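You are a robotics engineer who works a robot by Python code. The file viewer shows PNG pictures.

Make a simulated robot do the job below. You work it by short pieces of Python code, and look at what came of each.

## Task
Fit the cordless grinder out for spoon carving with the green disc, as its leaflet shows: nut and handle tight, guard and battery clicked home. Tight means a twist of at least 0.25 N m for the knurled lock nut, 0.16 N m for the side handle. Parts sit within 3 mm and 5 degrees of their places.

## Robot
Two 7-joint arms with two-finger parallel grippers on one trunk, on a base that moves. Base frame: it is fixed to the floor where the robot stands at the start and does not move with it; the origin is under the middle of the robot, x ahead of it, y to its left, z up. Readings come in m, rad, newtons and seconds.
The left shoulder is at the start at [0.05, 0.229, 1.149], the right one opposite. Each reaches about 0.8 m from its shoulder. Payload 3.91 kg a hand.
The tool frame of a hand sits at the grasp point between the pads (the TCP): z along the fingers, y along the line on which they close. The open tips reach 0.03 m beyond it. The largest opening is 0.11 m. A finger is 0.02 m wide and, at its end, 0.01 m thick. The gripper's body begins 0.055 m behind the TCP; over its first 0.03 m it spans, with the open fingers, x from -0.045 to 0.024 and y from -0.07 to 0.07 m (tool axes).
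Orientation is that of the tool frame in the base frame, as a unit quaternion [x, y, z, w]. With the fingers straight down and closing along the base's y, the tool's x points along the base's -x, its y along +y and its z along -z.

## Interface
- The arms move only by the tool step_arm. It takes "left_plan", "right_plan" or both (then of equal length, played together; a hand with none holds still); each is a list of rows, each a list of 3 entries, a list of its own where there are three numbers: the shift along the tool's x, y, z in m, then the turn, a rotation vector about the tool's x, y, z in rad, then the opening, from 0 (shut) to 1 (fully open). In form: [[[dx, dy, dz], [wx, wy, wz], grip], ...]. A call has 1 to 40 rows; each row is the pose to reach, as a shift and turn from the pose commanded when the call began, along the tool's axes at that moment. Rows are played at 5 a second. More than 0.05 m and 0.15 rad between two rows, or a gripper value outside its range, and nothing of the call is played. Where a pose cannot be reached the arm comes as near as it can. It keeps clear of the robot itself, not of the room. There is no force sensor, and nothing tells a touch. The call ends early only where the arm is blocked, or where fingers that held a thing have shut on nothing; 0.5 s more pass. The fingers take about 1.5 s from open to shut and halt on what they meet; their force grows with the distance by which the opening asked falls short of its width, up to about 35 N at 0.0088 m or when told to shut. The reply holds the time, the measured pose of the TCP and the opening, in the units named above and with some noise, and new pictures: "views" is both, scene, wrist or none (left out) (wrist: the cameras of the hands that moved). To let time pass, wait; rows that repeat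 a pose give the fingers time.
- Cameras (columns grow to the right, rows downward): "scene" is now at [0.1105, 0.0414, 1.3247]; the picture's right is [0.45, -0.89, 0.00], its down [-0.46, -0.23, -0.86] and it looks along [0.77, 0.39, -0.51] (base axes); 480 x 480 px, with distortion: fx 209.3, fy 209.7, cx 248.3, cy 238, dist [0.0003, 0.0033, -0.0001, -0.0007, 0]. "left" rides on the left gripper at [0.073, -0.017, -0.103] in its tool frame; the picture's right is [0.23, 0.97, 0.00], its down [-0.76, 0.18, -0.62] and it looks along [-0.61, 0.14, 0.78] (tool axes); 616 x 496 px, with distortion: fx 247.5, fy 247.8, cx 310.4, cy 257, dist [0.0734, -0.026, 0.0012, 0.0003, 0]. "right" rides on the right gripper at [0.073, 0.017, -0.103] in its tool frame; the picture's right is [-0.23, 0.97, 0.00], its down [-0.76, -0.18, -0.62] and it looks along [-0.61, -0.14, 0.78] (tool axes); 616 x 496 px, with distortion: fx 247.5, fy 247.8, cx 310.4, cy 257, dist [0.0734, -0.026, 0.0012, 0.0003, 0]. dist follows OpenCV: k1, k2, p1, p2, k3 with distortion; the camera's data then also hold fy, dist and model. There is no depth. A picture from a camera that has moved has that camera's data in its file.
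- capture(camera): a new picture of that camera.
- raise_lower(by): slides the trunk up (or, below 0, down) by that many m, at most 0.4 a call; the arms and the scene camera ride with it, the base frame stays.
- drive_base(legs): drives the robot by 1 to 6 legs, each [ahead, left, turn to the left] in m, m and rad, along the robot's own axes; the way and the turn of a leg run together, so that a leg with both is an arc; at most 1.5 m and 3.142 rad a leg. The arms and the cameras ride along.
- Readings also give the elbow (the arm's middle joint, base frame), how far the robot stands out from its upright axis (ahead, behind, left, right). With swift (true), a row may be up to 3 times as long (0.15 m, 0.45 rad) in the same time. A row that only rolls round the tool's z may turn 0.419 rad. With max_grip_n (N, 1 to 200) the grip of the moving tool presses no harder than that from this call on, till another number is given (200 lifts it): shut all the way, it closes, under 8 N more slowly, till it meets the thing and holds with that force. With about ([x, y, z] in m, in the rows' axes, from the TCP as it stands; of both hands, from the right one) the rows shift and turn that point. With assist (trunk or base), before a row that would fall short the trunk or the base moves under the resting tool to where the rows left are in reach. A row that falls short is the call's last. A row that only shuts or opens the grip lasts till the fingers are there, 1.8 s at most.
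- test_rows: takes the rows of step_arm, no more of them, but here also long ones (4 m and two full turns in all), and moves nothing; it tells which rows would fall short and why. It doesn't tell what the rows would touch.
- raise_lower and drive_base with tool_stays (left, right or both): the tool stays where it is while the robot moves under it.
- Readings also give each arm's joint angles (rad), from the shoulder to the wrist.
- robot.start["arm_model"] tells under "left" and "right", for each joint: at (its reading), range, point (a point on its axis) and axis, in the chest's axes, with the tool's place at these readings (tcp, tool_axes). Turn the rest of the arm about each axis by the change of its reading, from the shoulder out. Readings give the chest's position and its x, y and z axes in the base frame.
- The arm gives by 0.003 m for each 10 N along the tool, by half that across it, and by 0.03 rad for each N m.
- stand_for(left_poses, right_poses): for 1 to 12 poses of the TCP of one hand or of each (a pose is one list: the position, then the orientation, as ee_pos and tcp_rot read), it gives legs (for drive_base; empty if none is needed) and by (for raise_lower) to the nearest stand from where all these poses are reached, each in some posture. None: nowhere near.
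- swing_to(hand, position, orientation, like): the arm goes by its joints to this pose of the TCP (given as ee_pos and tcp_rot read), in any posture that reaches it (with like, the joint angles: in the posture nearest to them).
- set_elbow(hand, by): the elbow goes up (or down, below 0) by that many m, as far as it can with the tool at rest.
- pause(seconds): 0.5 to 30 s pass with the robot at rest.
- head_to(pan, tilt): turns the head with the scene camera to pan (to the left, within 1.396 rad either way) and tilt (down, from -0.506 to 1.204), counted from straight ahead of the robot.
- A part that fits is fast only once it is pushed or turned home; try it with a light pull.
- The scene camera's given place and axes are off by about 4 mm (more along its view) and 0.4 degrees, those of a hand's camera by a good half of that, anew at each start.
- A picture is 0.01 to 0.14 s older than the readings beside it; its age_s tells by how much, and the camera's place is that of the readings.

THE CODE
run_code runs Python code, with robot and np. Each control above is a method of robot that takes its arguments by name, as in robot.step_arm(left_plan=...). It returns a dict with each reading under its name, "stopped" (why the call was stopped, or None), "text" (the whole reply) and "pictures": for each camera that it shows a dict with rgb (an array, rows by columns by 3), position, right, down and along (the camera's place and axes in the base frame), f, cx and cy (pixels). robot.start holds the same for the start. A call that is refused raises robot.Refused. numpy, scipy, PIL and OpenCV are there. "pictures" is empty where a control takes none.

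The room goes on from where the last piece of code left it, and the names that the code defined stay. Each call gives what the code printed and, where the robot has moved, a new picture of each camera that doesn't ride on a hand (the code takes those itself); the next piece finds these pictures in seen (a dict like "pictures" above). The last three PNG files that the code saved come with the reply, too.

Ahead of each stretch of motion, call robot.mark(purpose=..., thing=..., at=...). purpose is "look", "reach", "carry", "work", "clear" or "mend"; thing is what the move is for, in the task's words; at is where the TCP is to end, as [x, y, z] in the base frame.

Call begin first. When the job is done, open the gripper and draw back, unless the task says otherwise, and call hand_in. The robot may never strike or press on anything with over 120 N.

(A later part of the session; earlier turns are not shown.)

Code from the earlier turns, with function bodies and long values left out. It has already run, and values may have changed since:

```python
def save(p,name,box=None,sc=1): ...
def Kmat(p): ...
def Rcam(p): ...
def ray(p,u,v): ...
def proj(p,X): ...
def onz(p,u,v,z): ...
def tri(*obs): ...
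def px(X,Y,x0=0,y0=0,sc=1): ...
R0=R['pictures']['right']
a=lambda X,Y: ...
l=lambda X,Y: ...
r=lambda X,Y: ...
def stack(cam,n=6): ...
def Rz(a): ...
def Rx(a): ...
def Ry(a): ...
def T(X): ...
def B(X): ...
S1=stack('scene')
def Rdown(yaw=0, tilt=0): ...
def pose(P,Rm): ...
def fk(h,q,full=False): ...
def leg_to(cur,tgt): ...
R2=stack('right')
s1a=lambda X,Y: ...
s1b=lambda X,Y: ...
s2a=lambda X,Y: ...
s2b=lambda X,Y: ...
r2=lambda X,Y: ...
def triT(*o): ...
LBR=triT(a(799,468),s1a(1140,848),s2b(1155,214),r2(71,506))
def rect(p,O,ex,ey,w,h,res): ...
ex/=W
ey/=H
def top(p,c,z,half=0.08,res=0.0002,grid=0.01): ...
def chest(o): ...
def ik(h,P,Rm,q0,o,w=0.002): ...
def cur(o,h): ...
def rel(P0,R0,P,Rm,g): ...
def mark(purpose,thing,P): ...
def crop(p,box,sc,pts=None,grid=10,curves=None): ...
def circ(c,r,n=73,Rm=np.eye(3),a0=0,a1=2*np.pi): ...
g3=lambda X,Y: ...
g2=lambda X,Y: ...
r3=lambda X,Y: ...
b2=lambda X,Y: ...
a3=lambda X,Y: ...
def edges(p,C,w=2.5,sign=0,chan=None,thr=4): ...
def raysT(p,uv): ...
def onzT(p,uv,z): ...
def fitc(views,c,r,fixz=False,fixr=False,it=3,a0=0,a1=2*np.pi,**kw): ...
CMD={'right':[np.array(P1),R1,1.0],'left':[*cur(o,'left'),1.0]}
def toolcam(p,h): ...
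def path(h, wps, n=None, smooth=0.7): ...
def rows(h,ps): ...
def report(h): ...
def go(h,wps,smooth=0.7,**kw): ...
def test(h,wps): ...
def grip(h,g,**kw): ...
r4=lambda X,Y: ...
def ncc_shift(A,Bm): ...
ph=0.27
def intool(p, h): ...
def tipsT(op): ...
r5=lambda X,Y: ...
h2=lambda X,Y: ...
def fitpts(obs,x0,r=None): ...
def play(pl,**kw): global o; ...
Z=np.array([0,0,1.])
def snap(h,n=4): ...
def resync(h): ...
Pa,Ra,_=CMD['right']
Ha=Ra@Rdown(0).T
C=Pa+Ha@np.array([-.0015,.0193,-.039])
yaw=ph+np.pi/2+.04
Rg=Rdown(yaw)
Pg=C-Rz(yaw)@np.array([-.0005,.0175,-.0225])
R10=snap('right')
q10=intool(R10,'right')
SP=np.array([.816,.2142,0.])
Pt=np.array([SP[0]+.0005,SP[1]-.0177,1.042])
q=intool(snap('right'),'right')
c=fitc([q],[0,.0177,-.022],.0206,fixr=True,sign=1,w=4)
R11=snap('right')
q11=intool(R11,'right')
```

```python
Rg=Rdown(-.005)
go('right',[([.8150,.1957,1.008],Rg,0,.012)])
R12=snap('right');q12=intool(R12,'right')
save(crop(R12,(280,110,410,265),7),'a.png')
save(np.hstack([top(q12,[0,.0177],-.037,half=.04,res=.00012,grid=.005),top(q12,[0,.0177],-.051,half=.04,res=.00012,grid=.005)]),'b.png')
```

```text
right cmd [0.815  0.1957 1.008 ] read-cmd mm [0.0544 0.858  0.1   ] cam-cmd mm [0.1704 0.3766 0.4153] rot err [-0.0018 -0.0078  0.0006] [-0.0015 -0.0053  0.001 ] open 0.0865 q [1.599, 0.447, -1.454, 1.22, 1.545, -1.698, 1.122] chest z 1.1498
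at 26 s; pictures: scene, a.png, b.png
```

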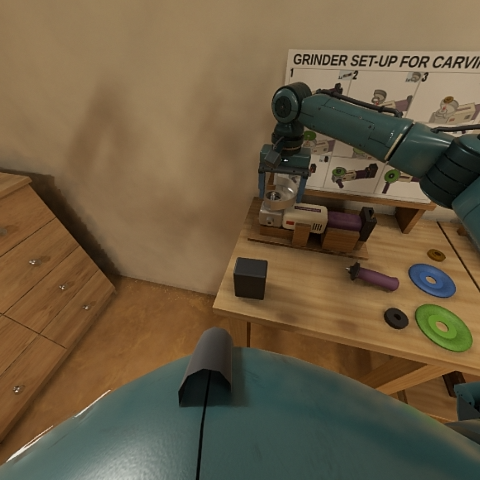

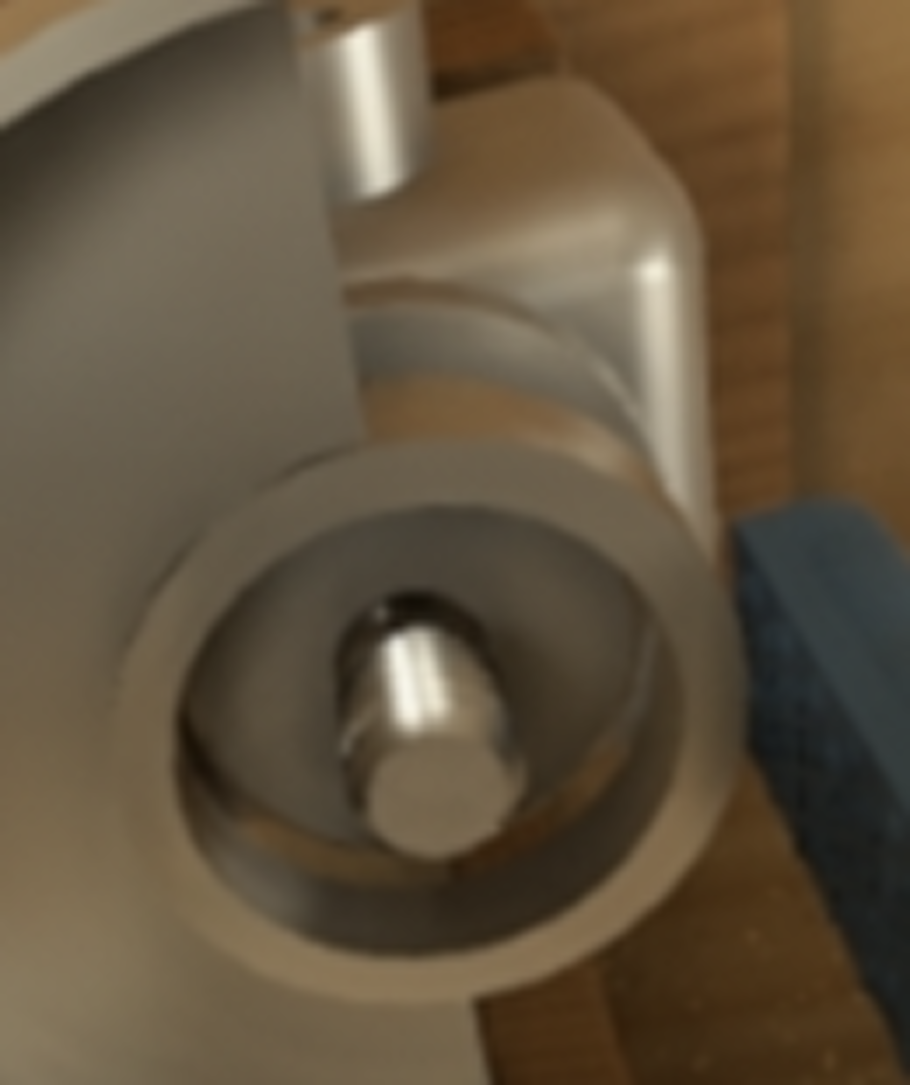

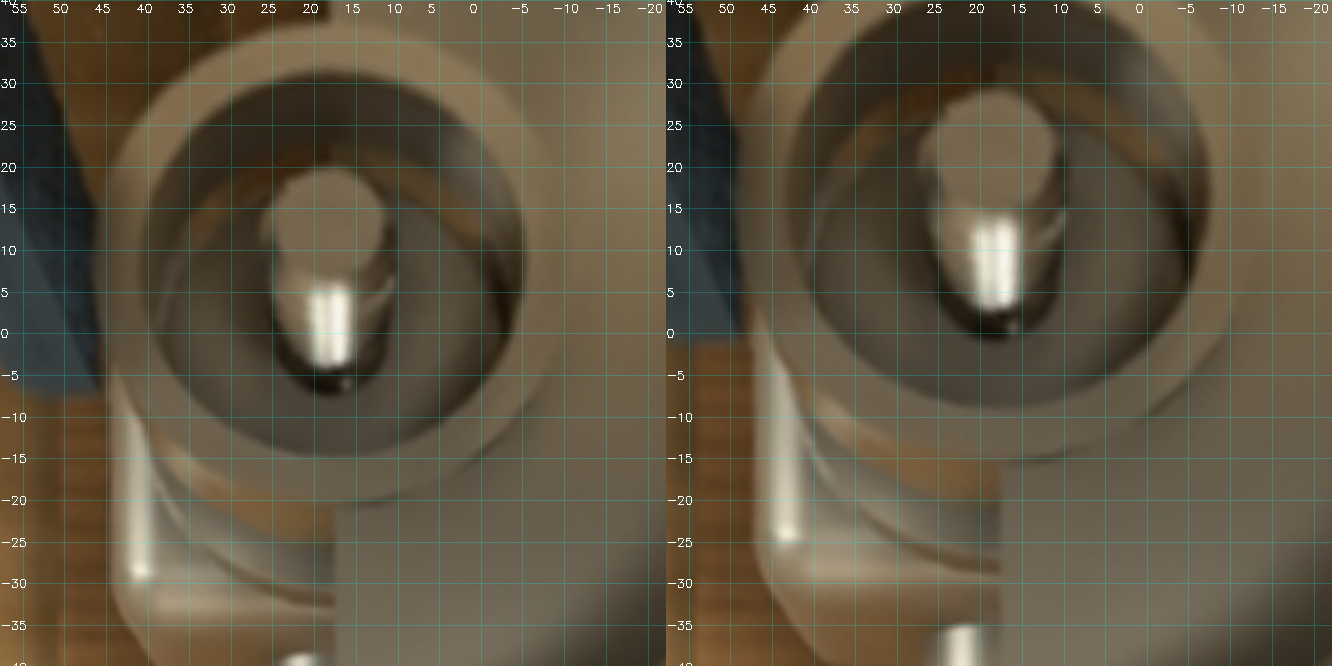

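```python
mark('work','guard',[.815,.1957,.989])
go('right',[([.8150,.1957,0.988],Rg,0,.004)])
R13=snap('right');q13=intool(R13,'right')
print(fitc([q13],[0,.0177,-.022],.0206,fixr=True,sign=0,w=2),fitc([q13],[0,.017,.002],.0605,fixr=True,sign=0,w=2,a0=-2.2,a1=-.7))
save(crop(R13,(280,110,410,265),7),'a.png');save(R13,'b.png',sc=2)
```

```text
right cmd [0.815  0.1957 0.988 ] read-cmd mm [-1.8882  1.662   5.2   ] cam-cmd mm [-1.6646 -0.4327  5.1349] rot err [ 0.0041 -0.0091  0.0006] [ 0.0037 -0.0054  0.0009] open 0.0865 q [1.588, 0.456, -1.487, 1.232, 1.552, -1.656, 1.127] chest z 1.1492
(array([ 0.0002,  0.0177, -0.022 ]), 0.0206, 0.14, 78) (array([-0.0003,  0.0181,  0.0024]), 0.0605, 0.071, 71)
at 28 s; pictures: scene, a.png, b.png
```

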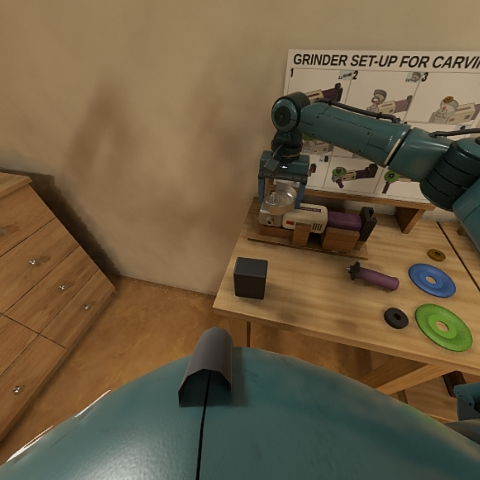

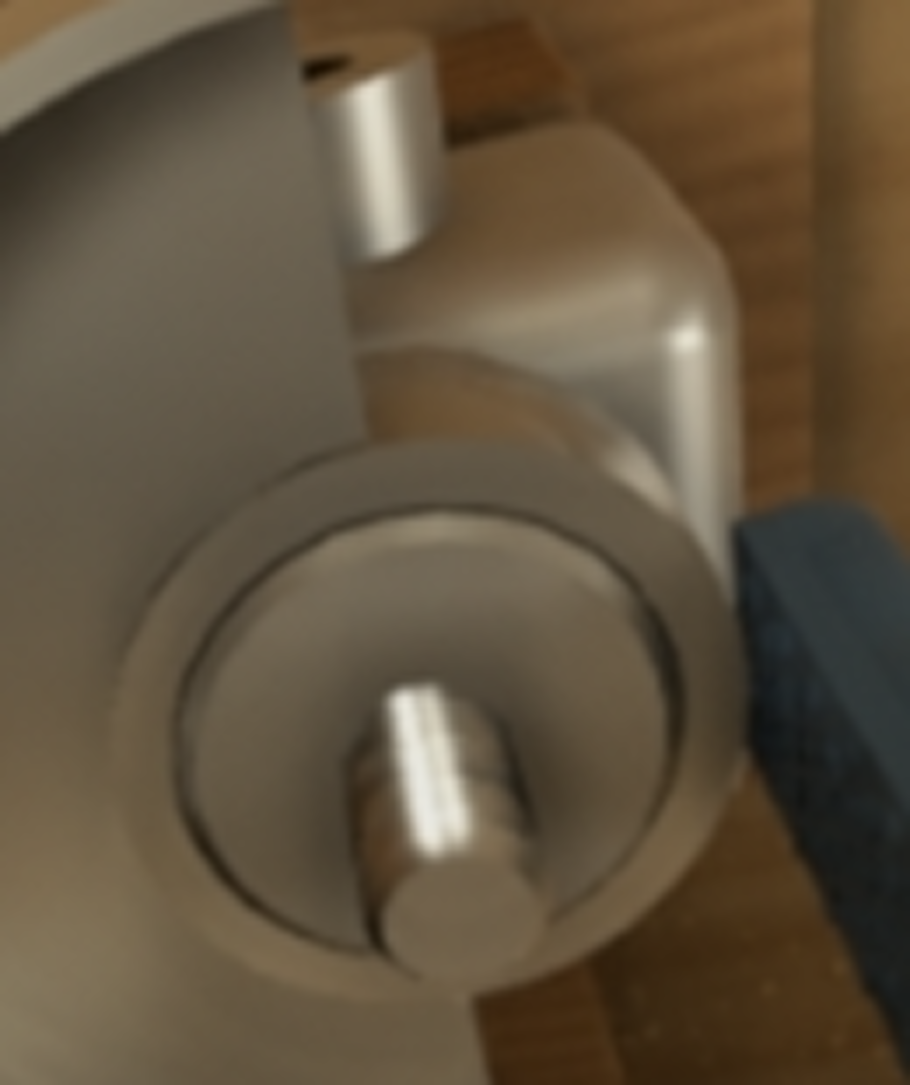

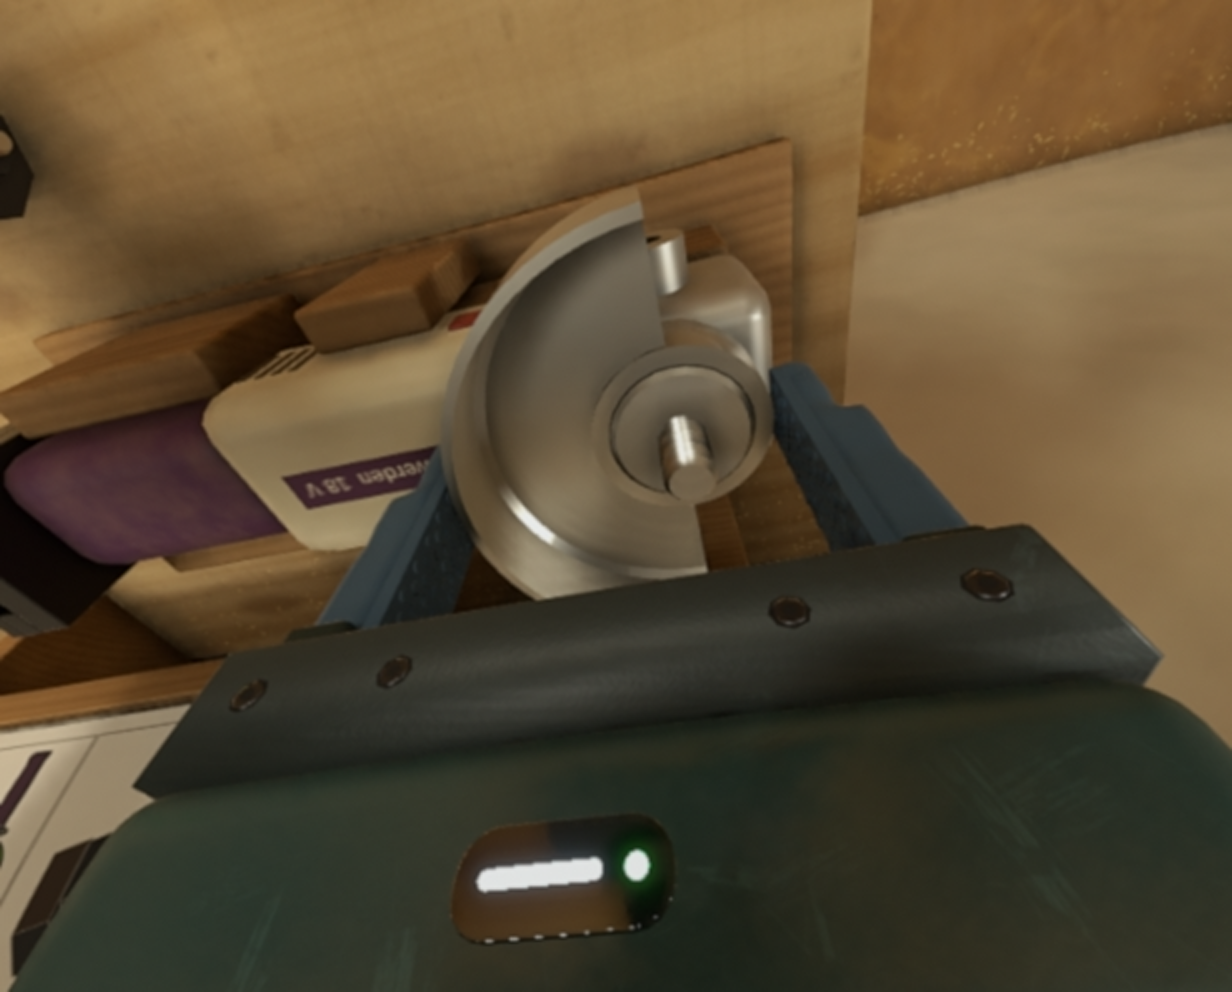

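```python
def tipfit(q): return fitc([q],[0,.0185,.001],.0055,fixz=True,sign=0,w=3,thr=2)
print(tipfit(q13))
go('right',[([.8145,.1957,0.982],Rg,0,.002)],max_grip_n=200)
R14=snap('right');q14=intool(R14,'right');print(tipfit(q14))
print(fitc([q14],[0,.0177,-.022],.0206,fixr=True,sign=0,w=2),fitc([q14],[0,.017,.002],.0605,fixr=True,sign=0,w=2,a0=-2.2,a1=-.7))
save(np.hstack([crop(R13,(290,110,400,265),6.5),crop(R14,(290,110,400,265),6.5)]),'a.png')
```

```text
(array([0.0003, 0.0181, 0.001 ]), 0.00566, 0.258, 82)
right cmd [0.8145 0.1957 0.982 ] read-cmd mm [-1.2977  1.6194 11.1   ] cam-cmd mm [-0.3727  0.6047 10.6854] rot err [ 0.0054 -0.0033  0.0006] [ 0.0057 -0.0039  0.0005] open 0.0865 q [1.585, 0.452, -1.484, 1.225, 1.552, -1.656, 1.122] chest z 1.1485
(array([0.0003, 0.018 , 0.001 ]), 0.00559, 0.193, 85)
(array([ 0.0001,  0.0177, -0.0219]), 0.0206, 0.145, 77) (array([-0.0008,  0.0187,  0.0035]), 0.0605, 0.116, 73)
at 29 s; pictures: scene, a.png
```

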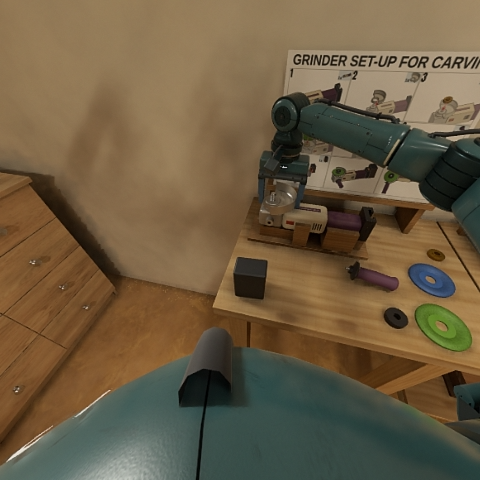

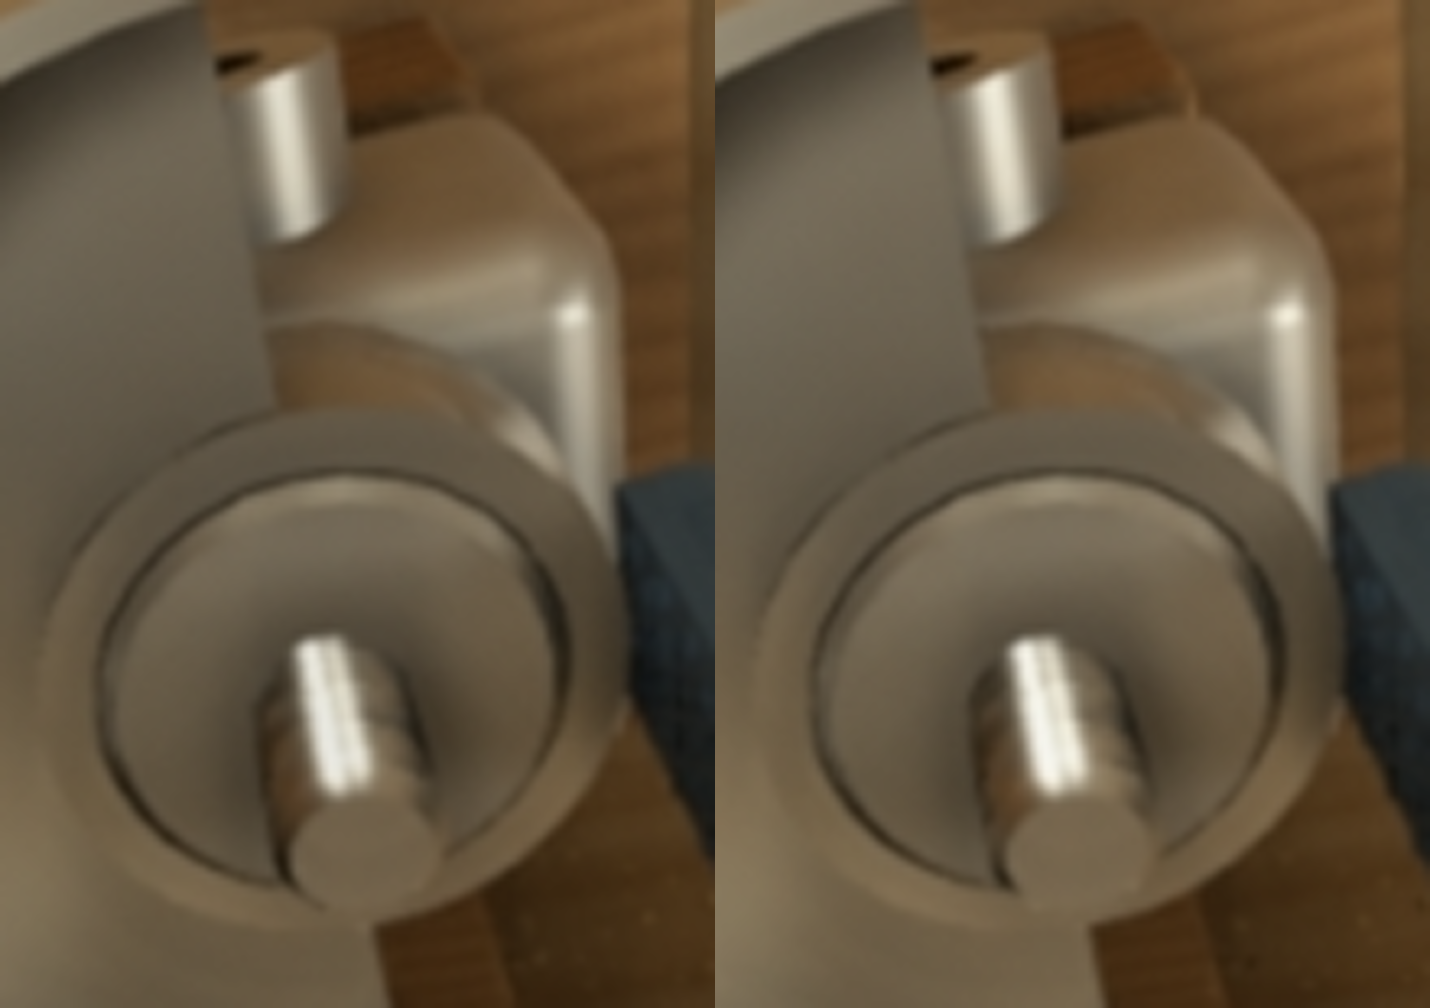

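```python
go('right',[([.8145,.196,0.996],Rg,0,.004)])
R15=snap('right');q15=intool(R15,'right');print(tipfit(q15))
print(fitc([q15],[0,.0177,-.022],.0206,fixr=True,sign=0,w=2))
save(np.hstack([crop(R14,(290,60,410,265),5.5),crop(R15,(290,60,410,265),5.5)]),'a.png')
```

```text
right cmd [0.8145 0.196  0.996 ] read-cmd mm [-1.2072  1.2768 -2.9   ] cam-cmd mm [-0.2478  0.3179 -3.1304] rot err [ 0.0043  0.0011 -0.0018] [ 0.0056  0.0005 -0.0001] open 0.0865 q [1.587, 0.456, -1.48, 1.232, 1.553, -1.662, 1.127] chest z 1.1492
(array([0.0001, 0.0181, 0.001 ]), 0.00557, 0.176, 85)
(array([-0.    ,  0.0176, -0.0216]), 0.0206, 0.137, 79)
at 30 s; pictures: scene, a.png
```

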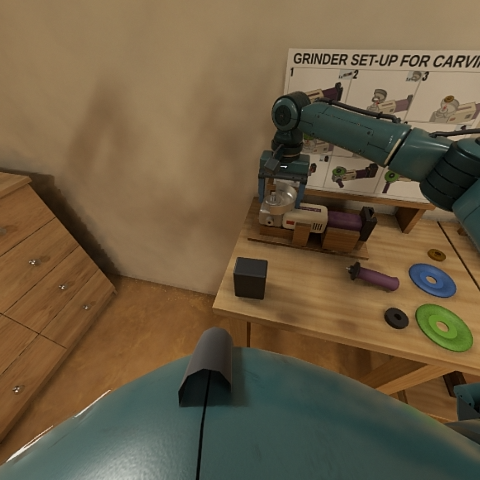

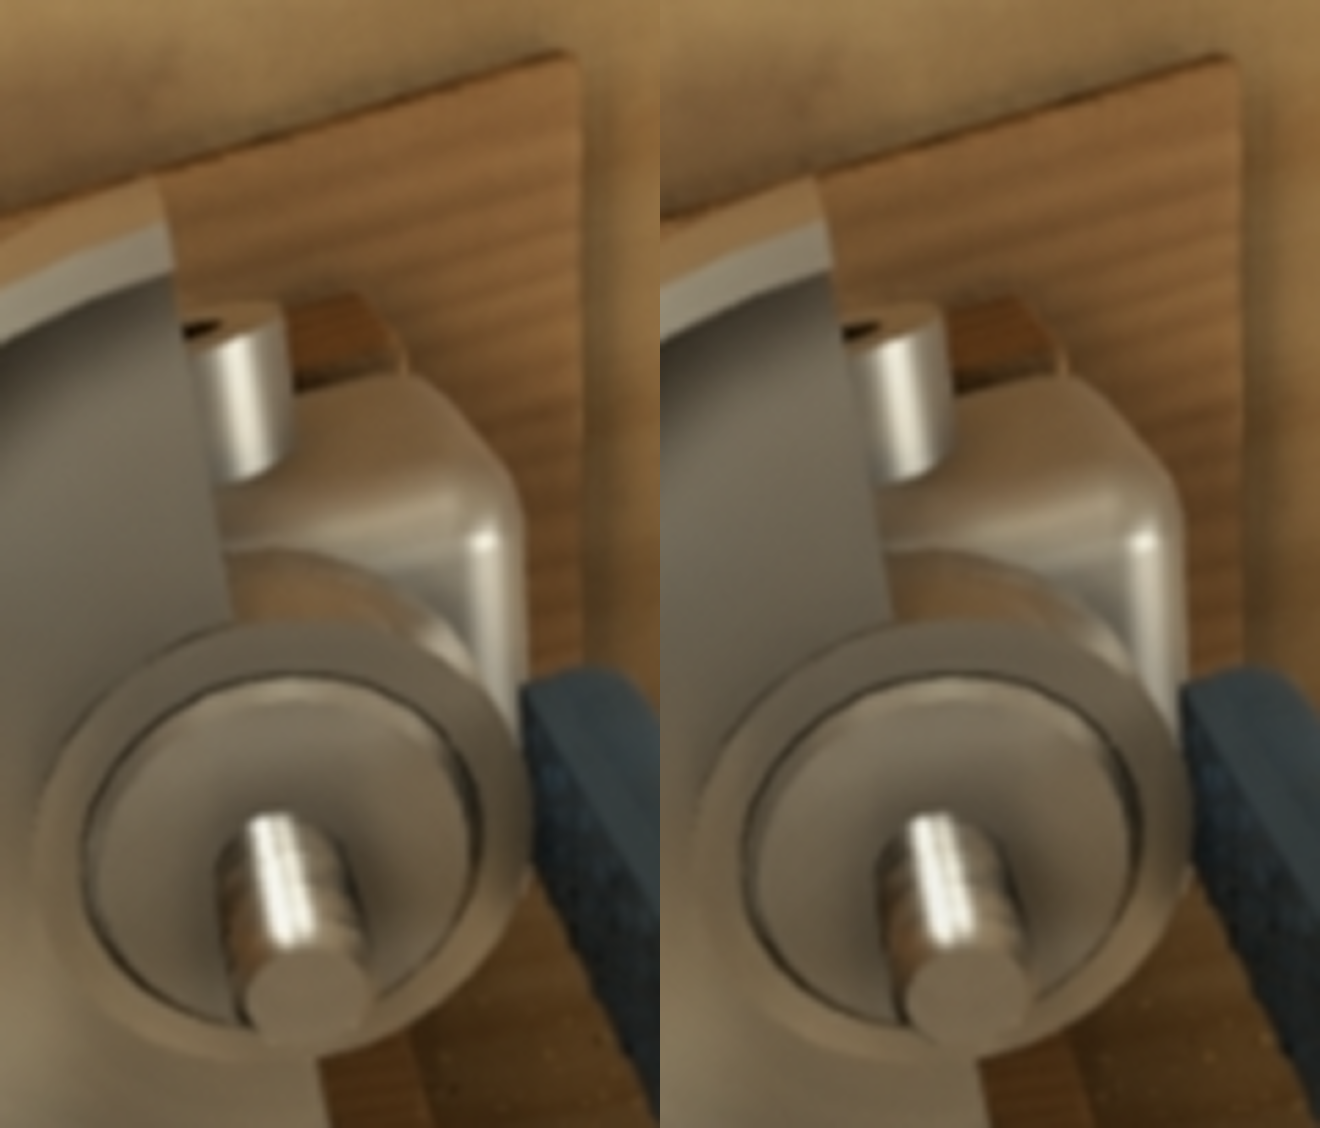

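```python
print('flange',T(onz(*r2(67,369),.857)),triT(s2b(1186,466),s1b(1152,129),a(869,632),r2(64,370)))
print('fan',triT(a(1045,671),(S1,*px(536,439,sc=2.4))),T(onz(*a(1045,671),.855)),T(onz(*a(980,590),.855)),T(onz(*s2b(1338,378),.855)))
print('shelf',triT(a(821,470),s2b(1182,224),r2(53,499)))
print('green',T(onz(*r2(12,106),.855)),'nut',T(onz(*r2(123,110),.865)),'blue',T(onz(*r2(64,276),.855)))
save(np.hstack([top(R2,[.72,-.17],.855,half=.17,res=.0005,grid=.02),top(R0,[.72,-.17],.855,half=.17,res=.0005,grid=.02)]),'a.png')
```

```text
flange [ 0.8227 -0.2508  0.857 ] (array([ 0.8227, -0.247 ,  0.8702]), array([0.0032, 0.0061, 0.0021, 0.0059]))
fan (array([ 0.7326, -0.3446,  0.9022]), array([0.0019, 0.0019])) [ 0.7983 -0.3796  0.855 ] [ 0.9216 -0.3694  0.855 ] [ 0.9415 -0.3775  0.855 ]
shelf (array([ 0.8886, -0.2044,  0.9788]), array([0.0041, 0.001 , 0.0039]))
green [ 0.6094 -0.1864  0.855 ] nut [ 0.6033 -0.096   0.865 ] blue [ 0.7328 -0.2091  0.855 ]
at 30 s; pictures: a.png
```

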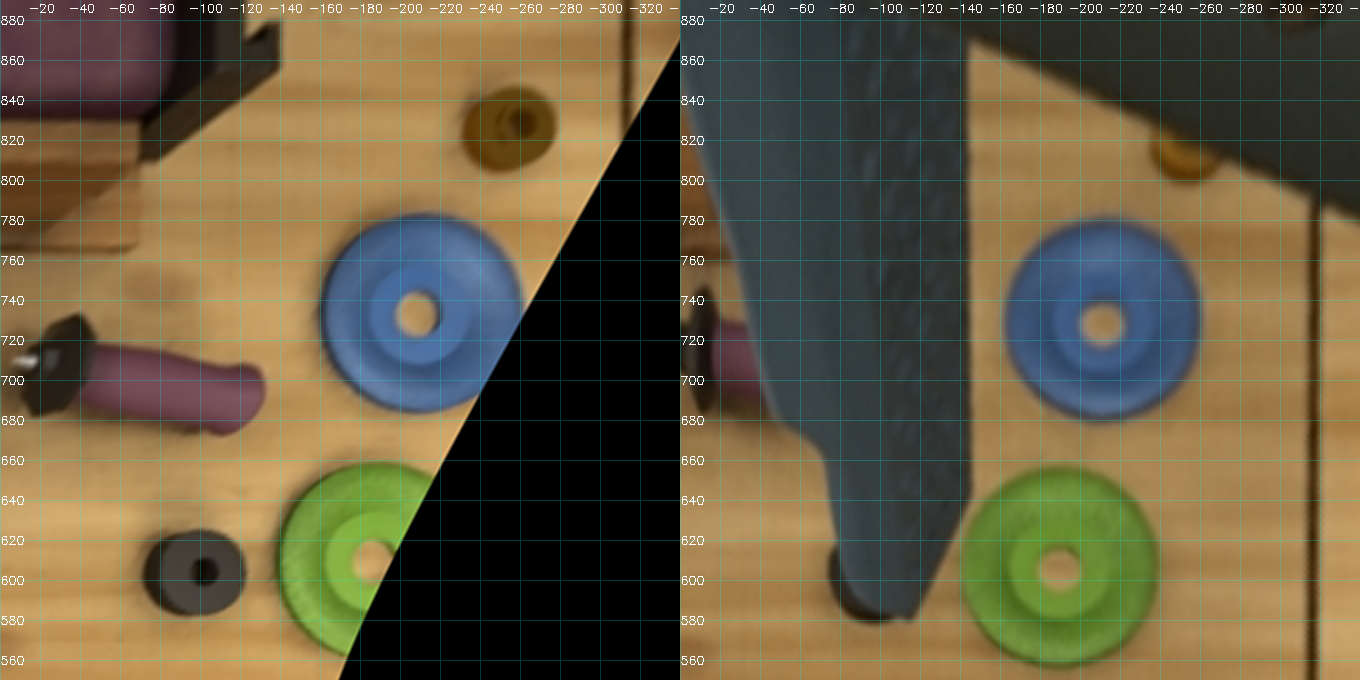

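```python
Pf=np.array([.822,-.252,.935])
test('right',[([.8145,.196,1.05],Rg),([.79,-.12,1.06],Rg),(Pf,Rg),(Pf-Z*.055,Rg)])
mark('clear','guard',[.8145,.196,1.05])
P_=np.array([.8143,.196,.9932])
play({'right':[(P_,Rg,0),(P_,Rg,.098/.11)]})
mark('reach','flange',[.822,-.252,.883])
go('right',[([.8143,.196,1.05],Rg,.098/.11,.025),([.795,-.12,1.06],Rg,.6,.045),([.815,-.24,1.01],Rg,.55,.045),(Pf,Rg,.55,.03)],smooth=.9)
R16=snap('right');save(R16,'a.png',sc=2)
save(top(R16,Pf,.858,half=.04,res=.0001,grid=.005),'b.png')
```

```text
every row is in reach
right cmd [0.8143 0.196  0.9932] read-cmd mm [0.4777 0.9093 2.2   ] cam-cmd mm [0.3884 1.0671 1.7837] rot err [-0.002   0.0004  0.0006] [-0.0021 -0.002  -0.0004] open 0.0982 q [1.588, 0.449, -1.48, 1.225, 1.55, -1.669, 1.127] chest z 1.1496
right cmd [ 0.822 -0.252  0.935] read-cmd mm [0.2596 0.1819 0.3   ] cam-cmd mm [0.1939 1.8634 1.1334] rot err [-0.0039  0.0009  0.0026] [-0.0038  0.0018  0.0025] open 0.061 q [1.389, 1.389, -1.44, 1.307, 1.548, -1.518, 0.267] chest z 1.1535
at 35 s; pictures: scene, a.png, b.png
```

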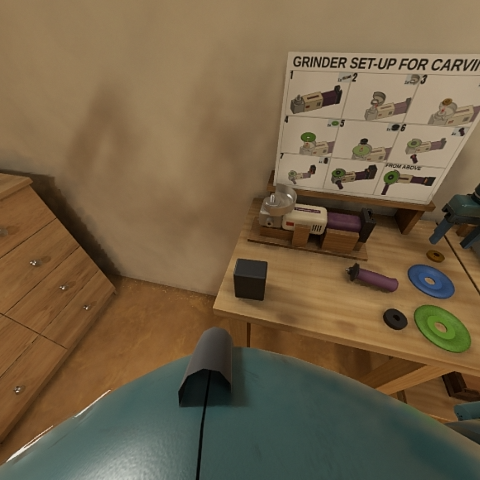

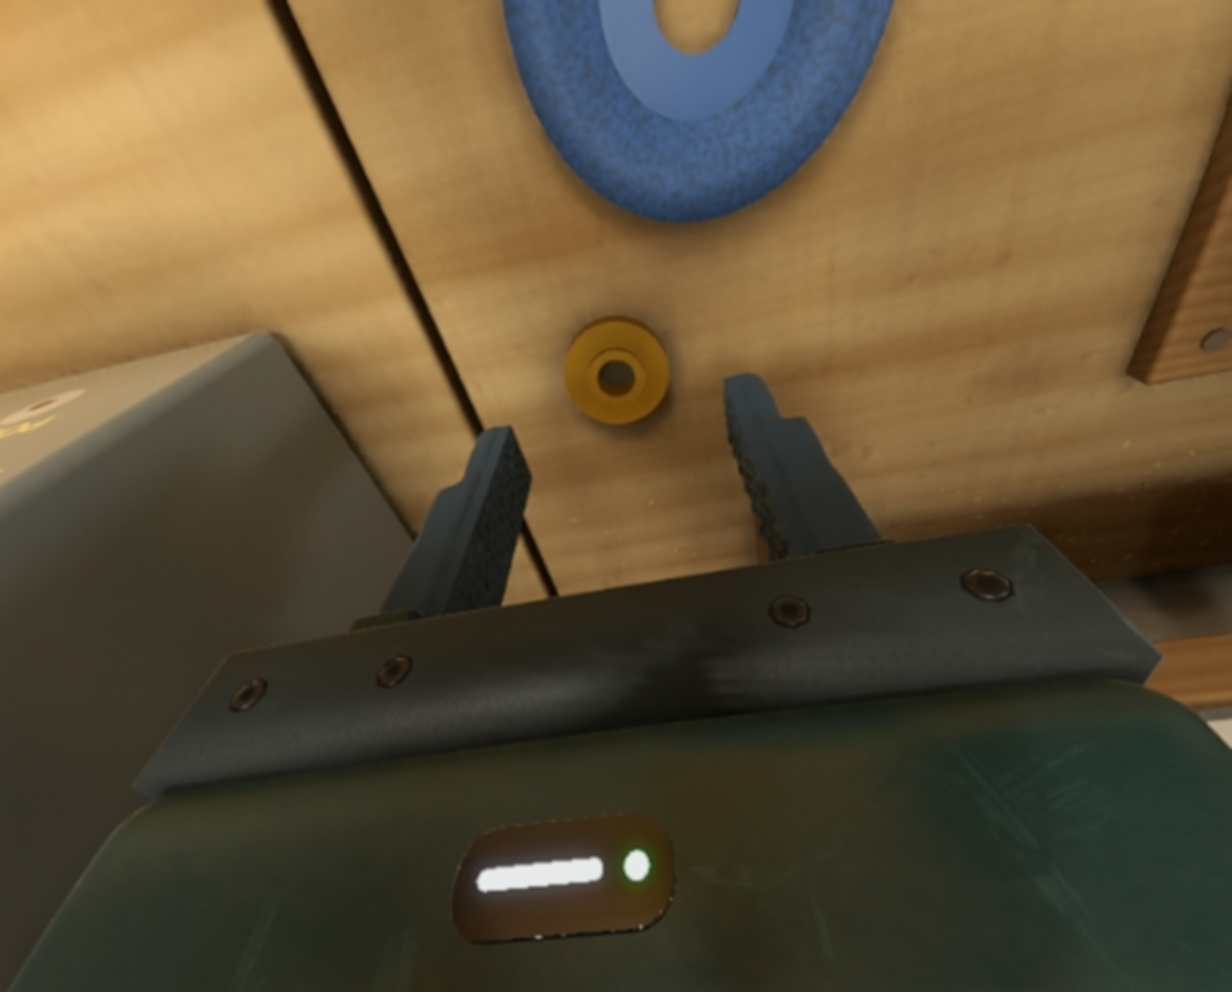

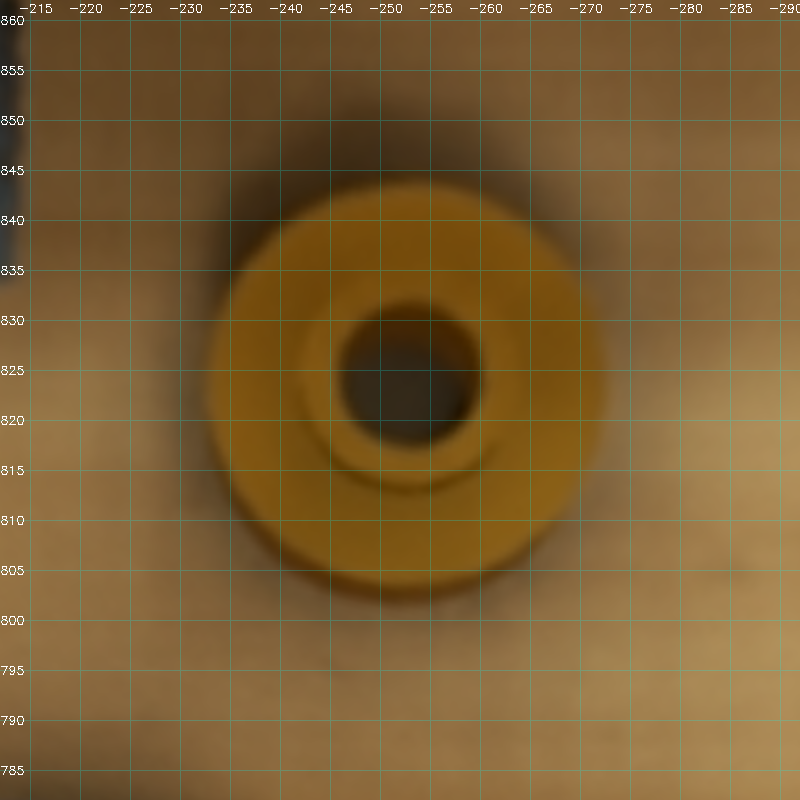

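```python
Pf=np.array([.8233,-.2545,.8812])
go('right',[(Pf+Z*.01,Rg,.052/.11,.02),(Pf,Rg,.05/.11,.006)])
R17=snap('right');q17=intool(R17,'right')
c=fitc([q17],[0,0,-.024],.02,fixr=True,sign=0,w=4,a0=-2,a1=2);print(c)
if np.linalg.norm(c[0][:2])<.004 and c[2]<.3:
    grip('right',0,max_grip_n=20)
R18=snap('right');q18=intool(R18,'right');print(fitc([q18],[0,0,-.024],.02,fixr=True,sign=0,w=3,a0=-2,a1=2))
save(np.hstack([crop(R17,(250,160,380,270),5.5),crop(R18,(250,160,380,270),5.5)]),'a.png')
save(top(q18,[0,0],-.024,half=.04,res=.0001,grid=.005),'b.png')
```

```text
right cmd [ 0.8233 -0.2545  0.8812] read-cmd mm [0.7265 1.7396 1.9   ] cam-cmd mm [0.2541 0.7692 1.3954] rot err [-0.0035  0.0028  0.0026] [-0.0044  0.0025  0.0027] open 0.05 q [1.278, 1.36, -1.471, 1.26, 1.567, -1.375, 0.248] chest z 1.1535
(array([ 0.0004,  0.0004, -0.0242]), 0.02, 0.064, 90)
right cmd [ 0.8233 -0.2545  0.8812] read-cmd mm [0.5934 1.6917 2.    ] cam-cmd mm [0.2551 0.7708 1.4959] rot err [-0.0035  0.0028  0.0026] [-0.0043  0.0025  0.0026] open 0.0394 q [1.278, 1.36, -1.471, 1.26, 1.567, -1.375, 0.248] chest z 1.1535
(array([ 0.0004,  0.0002, -0.0242]), 0.02, 0.067, 89)
at 38 s; pictures: scene, a.png, b.png
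```

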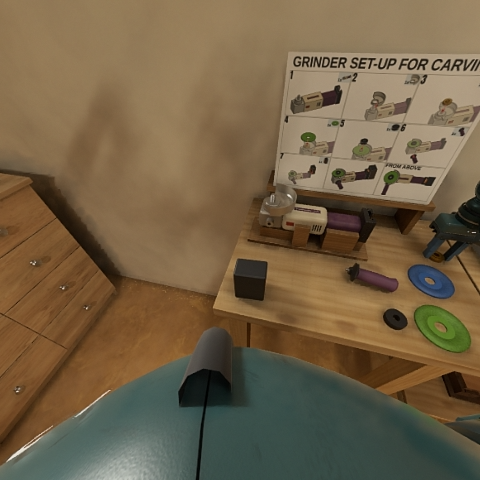

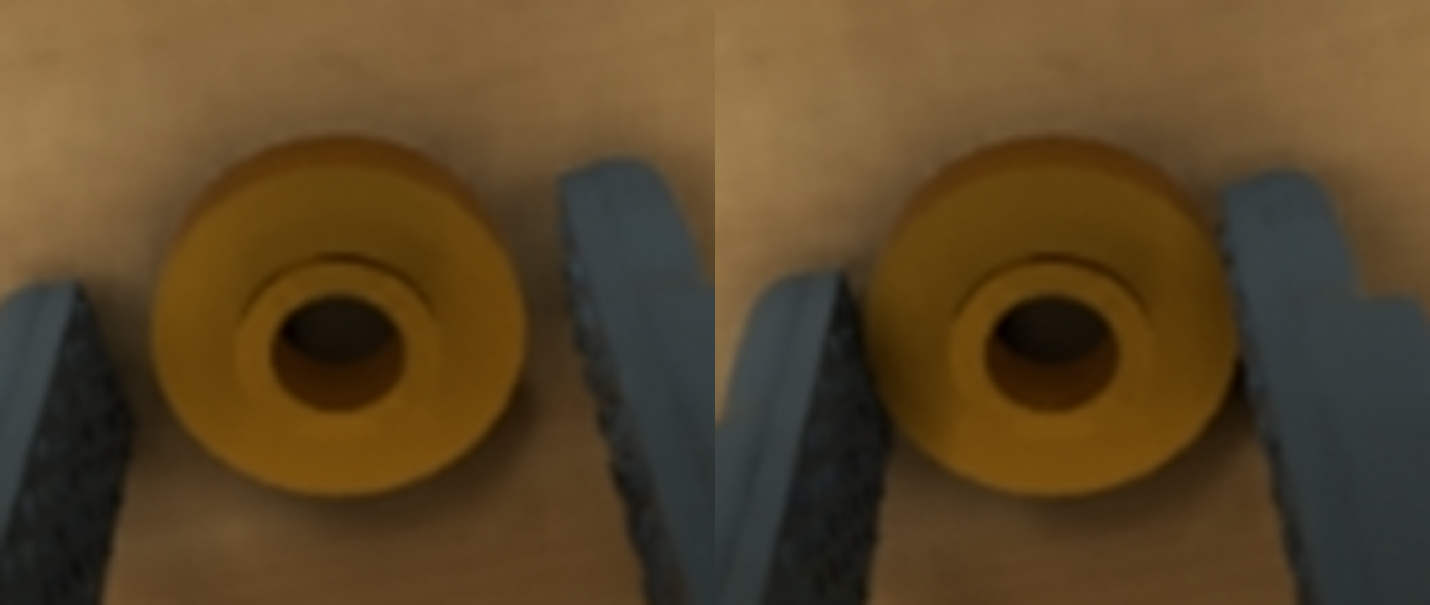

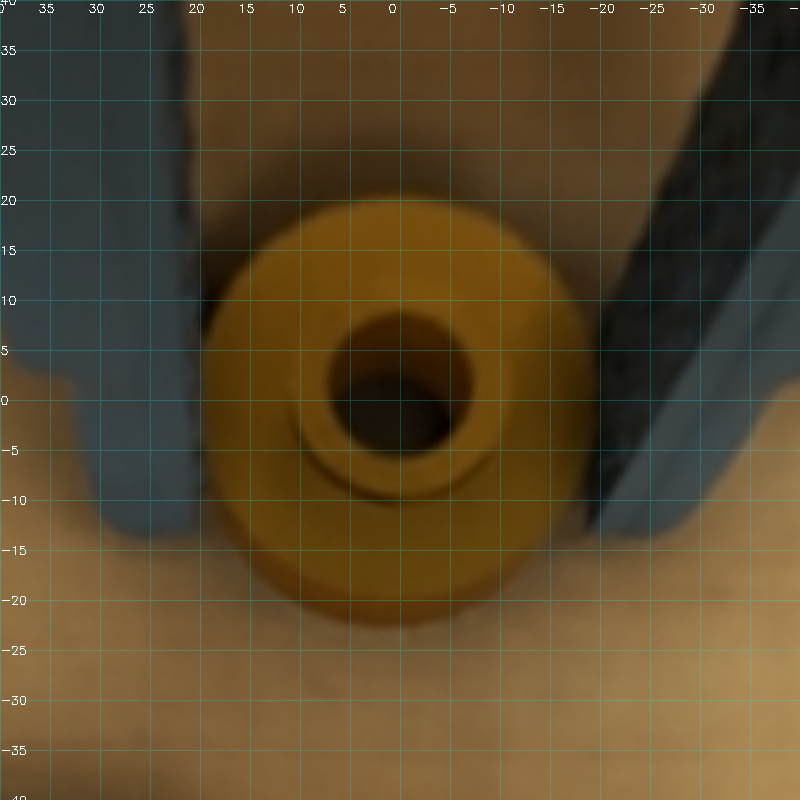

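```python
SP=np.array([.8141,.2138,0])
Pt=SP+[-.0003,-.0002,1.031]
mark('carry','flange',SP+Z*1.003)
go('right',[(Pf+Z*.02,Rg,0,.015),([.815,-.245,1.02],Rg,0,.04),([.795,-.14,1.06],Rg,0,.045),([.81,.195,1.06],Rg,0,.045),(Pt+Z*.015,Rg,0,.02),(Pt,Rg,0,.01)],smooth=.9)
R19=snap('right');q19=intool(R19,'right');print(fitc([q19],[0,0,-.024],.02,fixr=True,sign=0,w=3,a0=-2,a1=2))
save(R19,'a.png',sc=2)
save(np.hstack([top(q19,[0,0],-.060,half=.04,res=.00012,grid=.005),top(q19,[0,0],-.037,half=.04,res=.00012,grid=.005)]),'b.png')
```

```text
right cmd [0.8138 0.2136 1.031 ] read-cmd mm [-0.3078 -0.1696  0.3   ] cam-cmd mm [-0.2314 -1.1422  0.3287] rot err [-0.002   0.0004  0.0026] [ 0.0003 -0.0005  0.0008] open 0.0393 q [1.649, 0.386, -1.457, 1.15, 1.58, -1.73, 1.119] chest z 1.1494
(array([ 0.0011,  0.0001, -0.0252]), 0.02, 0.084, 89)
at 42 s; pictures: scene, a.png, b.png
```

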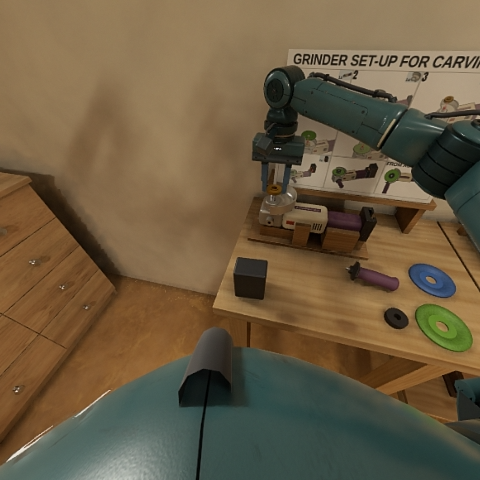

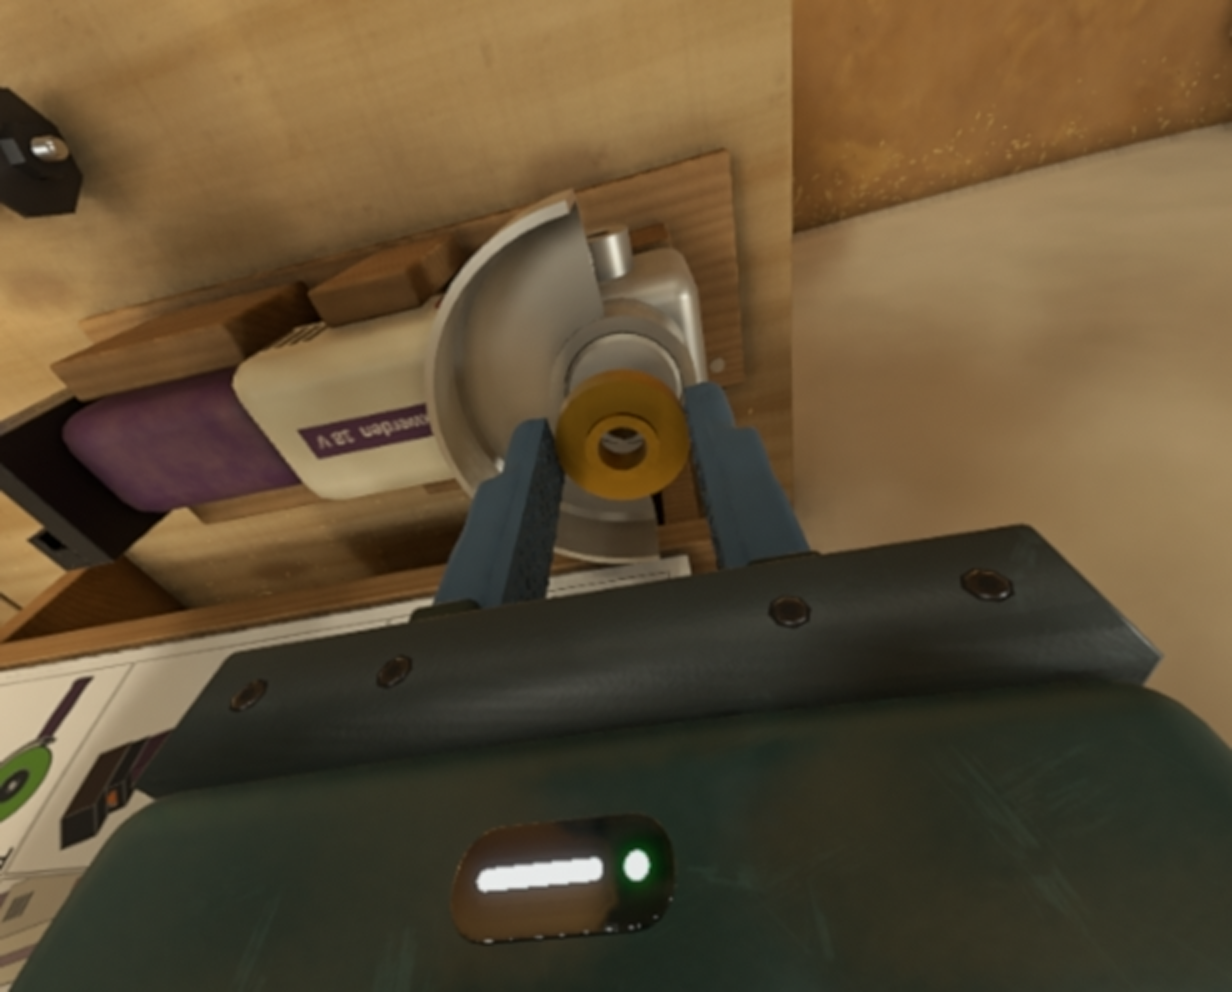

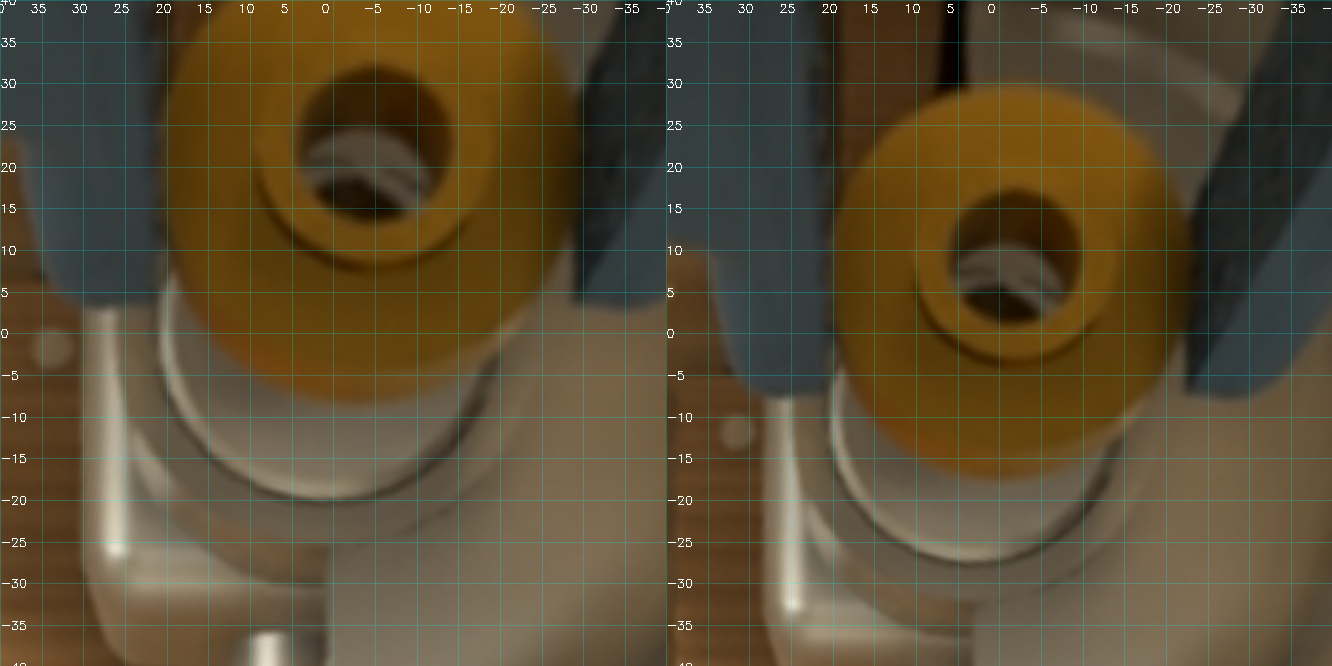

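```python
Pt=np.array([.8136,.2138,1.0025])
go('right',[(Pt+Z*.02,Rg,0,.004),(Pt,Rg,0,.006)])
R20=snap('right');q20=intool(R20,'right');print(fitc([q20],[0,0,-.024],.02,fixr=True,sign=0,w=3,a0=-2,a1=2))
save(crop(R20,(240,120,390,280),6),'a.png')
```

```text
right cmd [0.8136 0.2138 1.0025] read-cmd mm [-0.0863  0.6151  1.2   ] cam-cmd mm [-0.394  -0.6483  0.7517] rot err [0.     0.     0.0026] [0.0017 0.0003 0.0004] open 0.0393 q [1.599, 0.393, -1.468, 1.168, 1.55, -1.686, 1.124] chest z 1.1494
(array([ 0.0006,  0.0002, -0.0247]), 0.02, 0.174, 86)
at 43 s; pictures: scene, a.png
```

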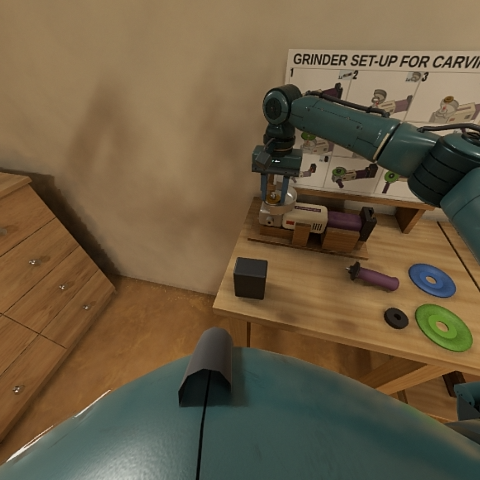

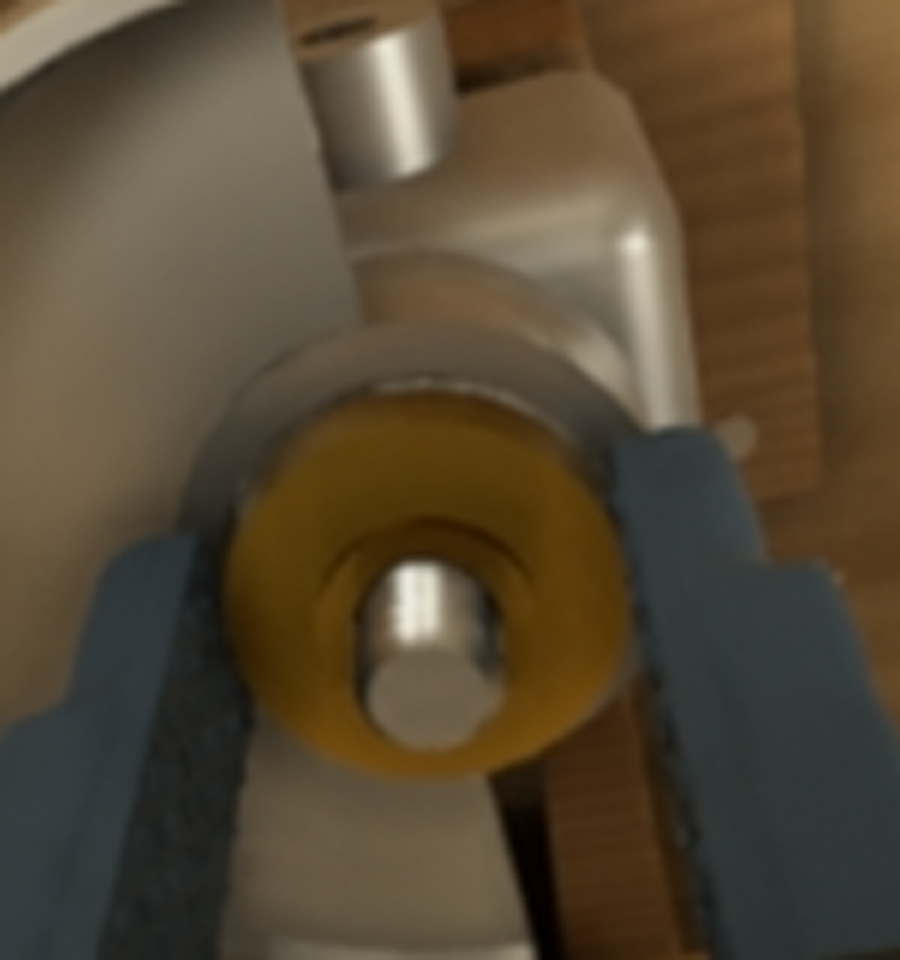

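```python
yd=0.75;Rd=Rdown(yd);Cd=np.array([.608,-.188,0]);Pd=Cd+Rz(yd)@[.0115,0,0]+Z*.93
test('right',[(Pt+Z*.045,Rg),([.68,0,1.04],Rdown(.4)),(Pd,Rd),(Pd-Z*.05,Rd),(Pd+Z*.1,Rd),(SP+[0,.0115,1.05],Rdown(1.566)),(SP+[0,.0115,1.0],Rdown(1.566))])
play({'right':[(Pt-Z*.002,Rg,0),(Pt-Z*.002,Rg,0)]})
mark('clear','flange',Pt+Z*.045)
play({'right':[(Pt,Rg,.046/.11),(Pt+Z*.001,Rg,.05/.11)]})
mark('reach','green disc',Pd-Z*.05)
go('right',[(Pt+Z*.047,Rg,.055/.11,.02),([.69,.0,1.04],Rdown(.4),1,.045),(Pd+[.005,.01,.05],Rd,1,.045),(Pd,Rd,1,.025)],smooth=.9)
R21=snap('right');save(R21,'a.png',sc=2)
save(top(R21,Cd,.855,half=.07,res=.00015),'b.png')
r19=lambda X,Y:(R19,*px(X,Y,sc=2));r11=lambda X,Y:(R11,*px(X,Y,sc=2))
print('leaflet BL',triT(r19(688,555),r2(545,545),r3(216,655),r11(719,526)))
```

```text
every row is in reach
right cmd [0.8136 0.2138 1.0005] read-cmd mm [-0.5334  0.6045  3.1   ] cam-cmd mm [-0.819   0.9174  3.5342] rot err [-0.0004 -0.002   0.0026] [-0.0002 -0.0018  0.0021] open 0.0393 q [1.599, 0.393, -1.468, 1.168, 1.548, -1.686, 1.124] chest z 1.1486
right cmd [0.8136 0.2138 1.0035] read-cmd mm [-0.5813  0.7376  0.    ] cam-cmd mm [-0.9305  0.9463  0.4216] rot err [-0.0004 -0.002   0.0026] [-0.0004 -0.0016  0.0022] open 0.0502 q [1.599, 0.393, -1.466, 1.171, 1.548, -1.686, 1.127] chest z 1.1493
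right cmd [ 0.6164 -0.1802  0.93  ] read-cmd mm [-1.1873  0.3886 -0.3   ] cam-cmd mm [-0.2892  1.9072  0.0901] rot err [-0.004  -0.0006  0.0038] [-0.0039 -0.0036  0.0024] open 0.1089 q [1.452, 1.906, -1.593, 2.279, 1.508, -1.443, -0.03] chest z 1.1506
leaflet BL (array([0.8965, 0.2251, 0.9713]), array([0.0014, 0.0013, 0.0002, 0.0018]))
at 48 s; pictures: scene, a.png, b.png
```

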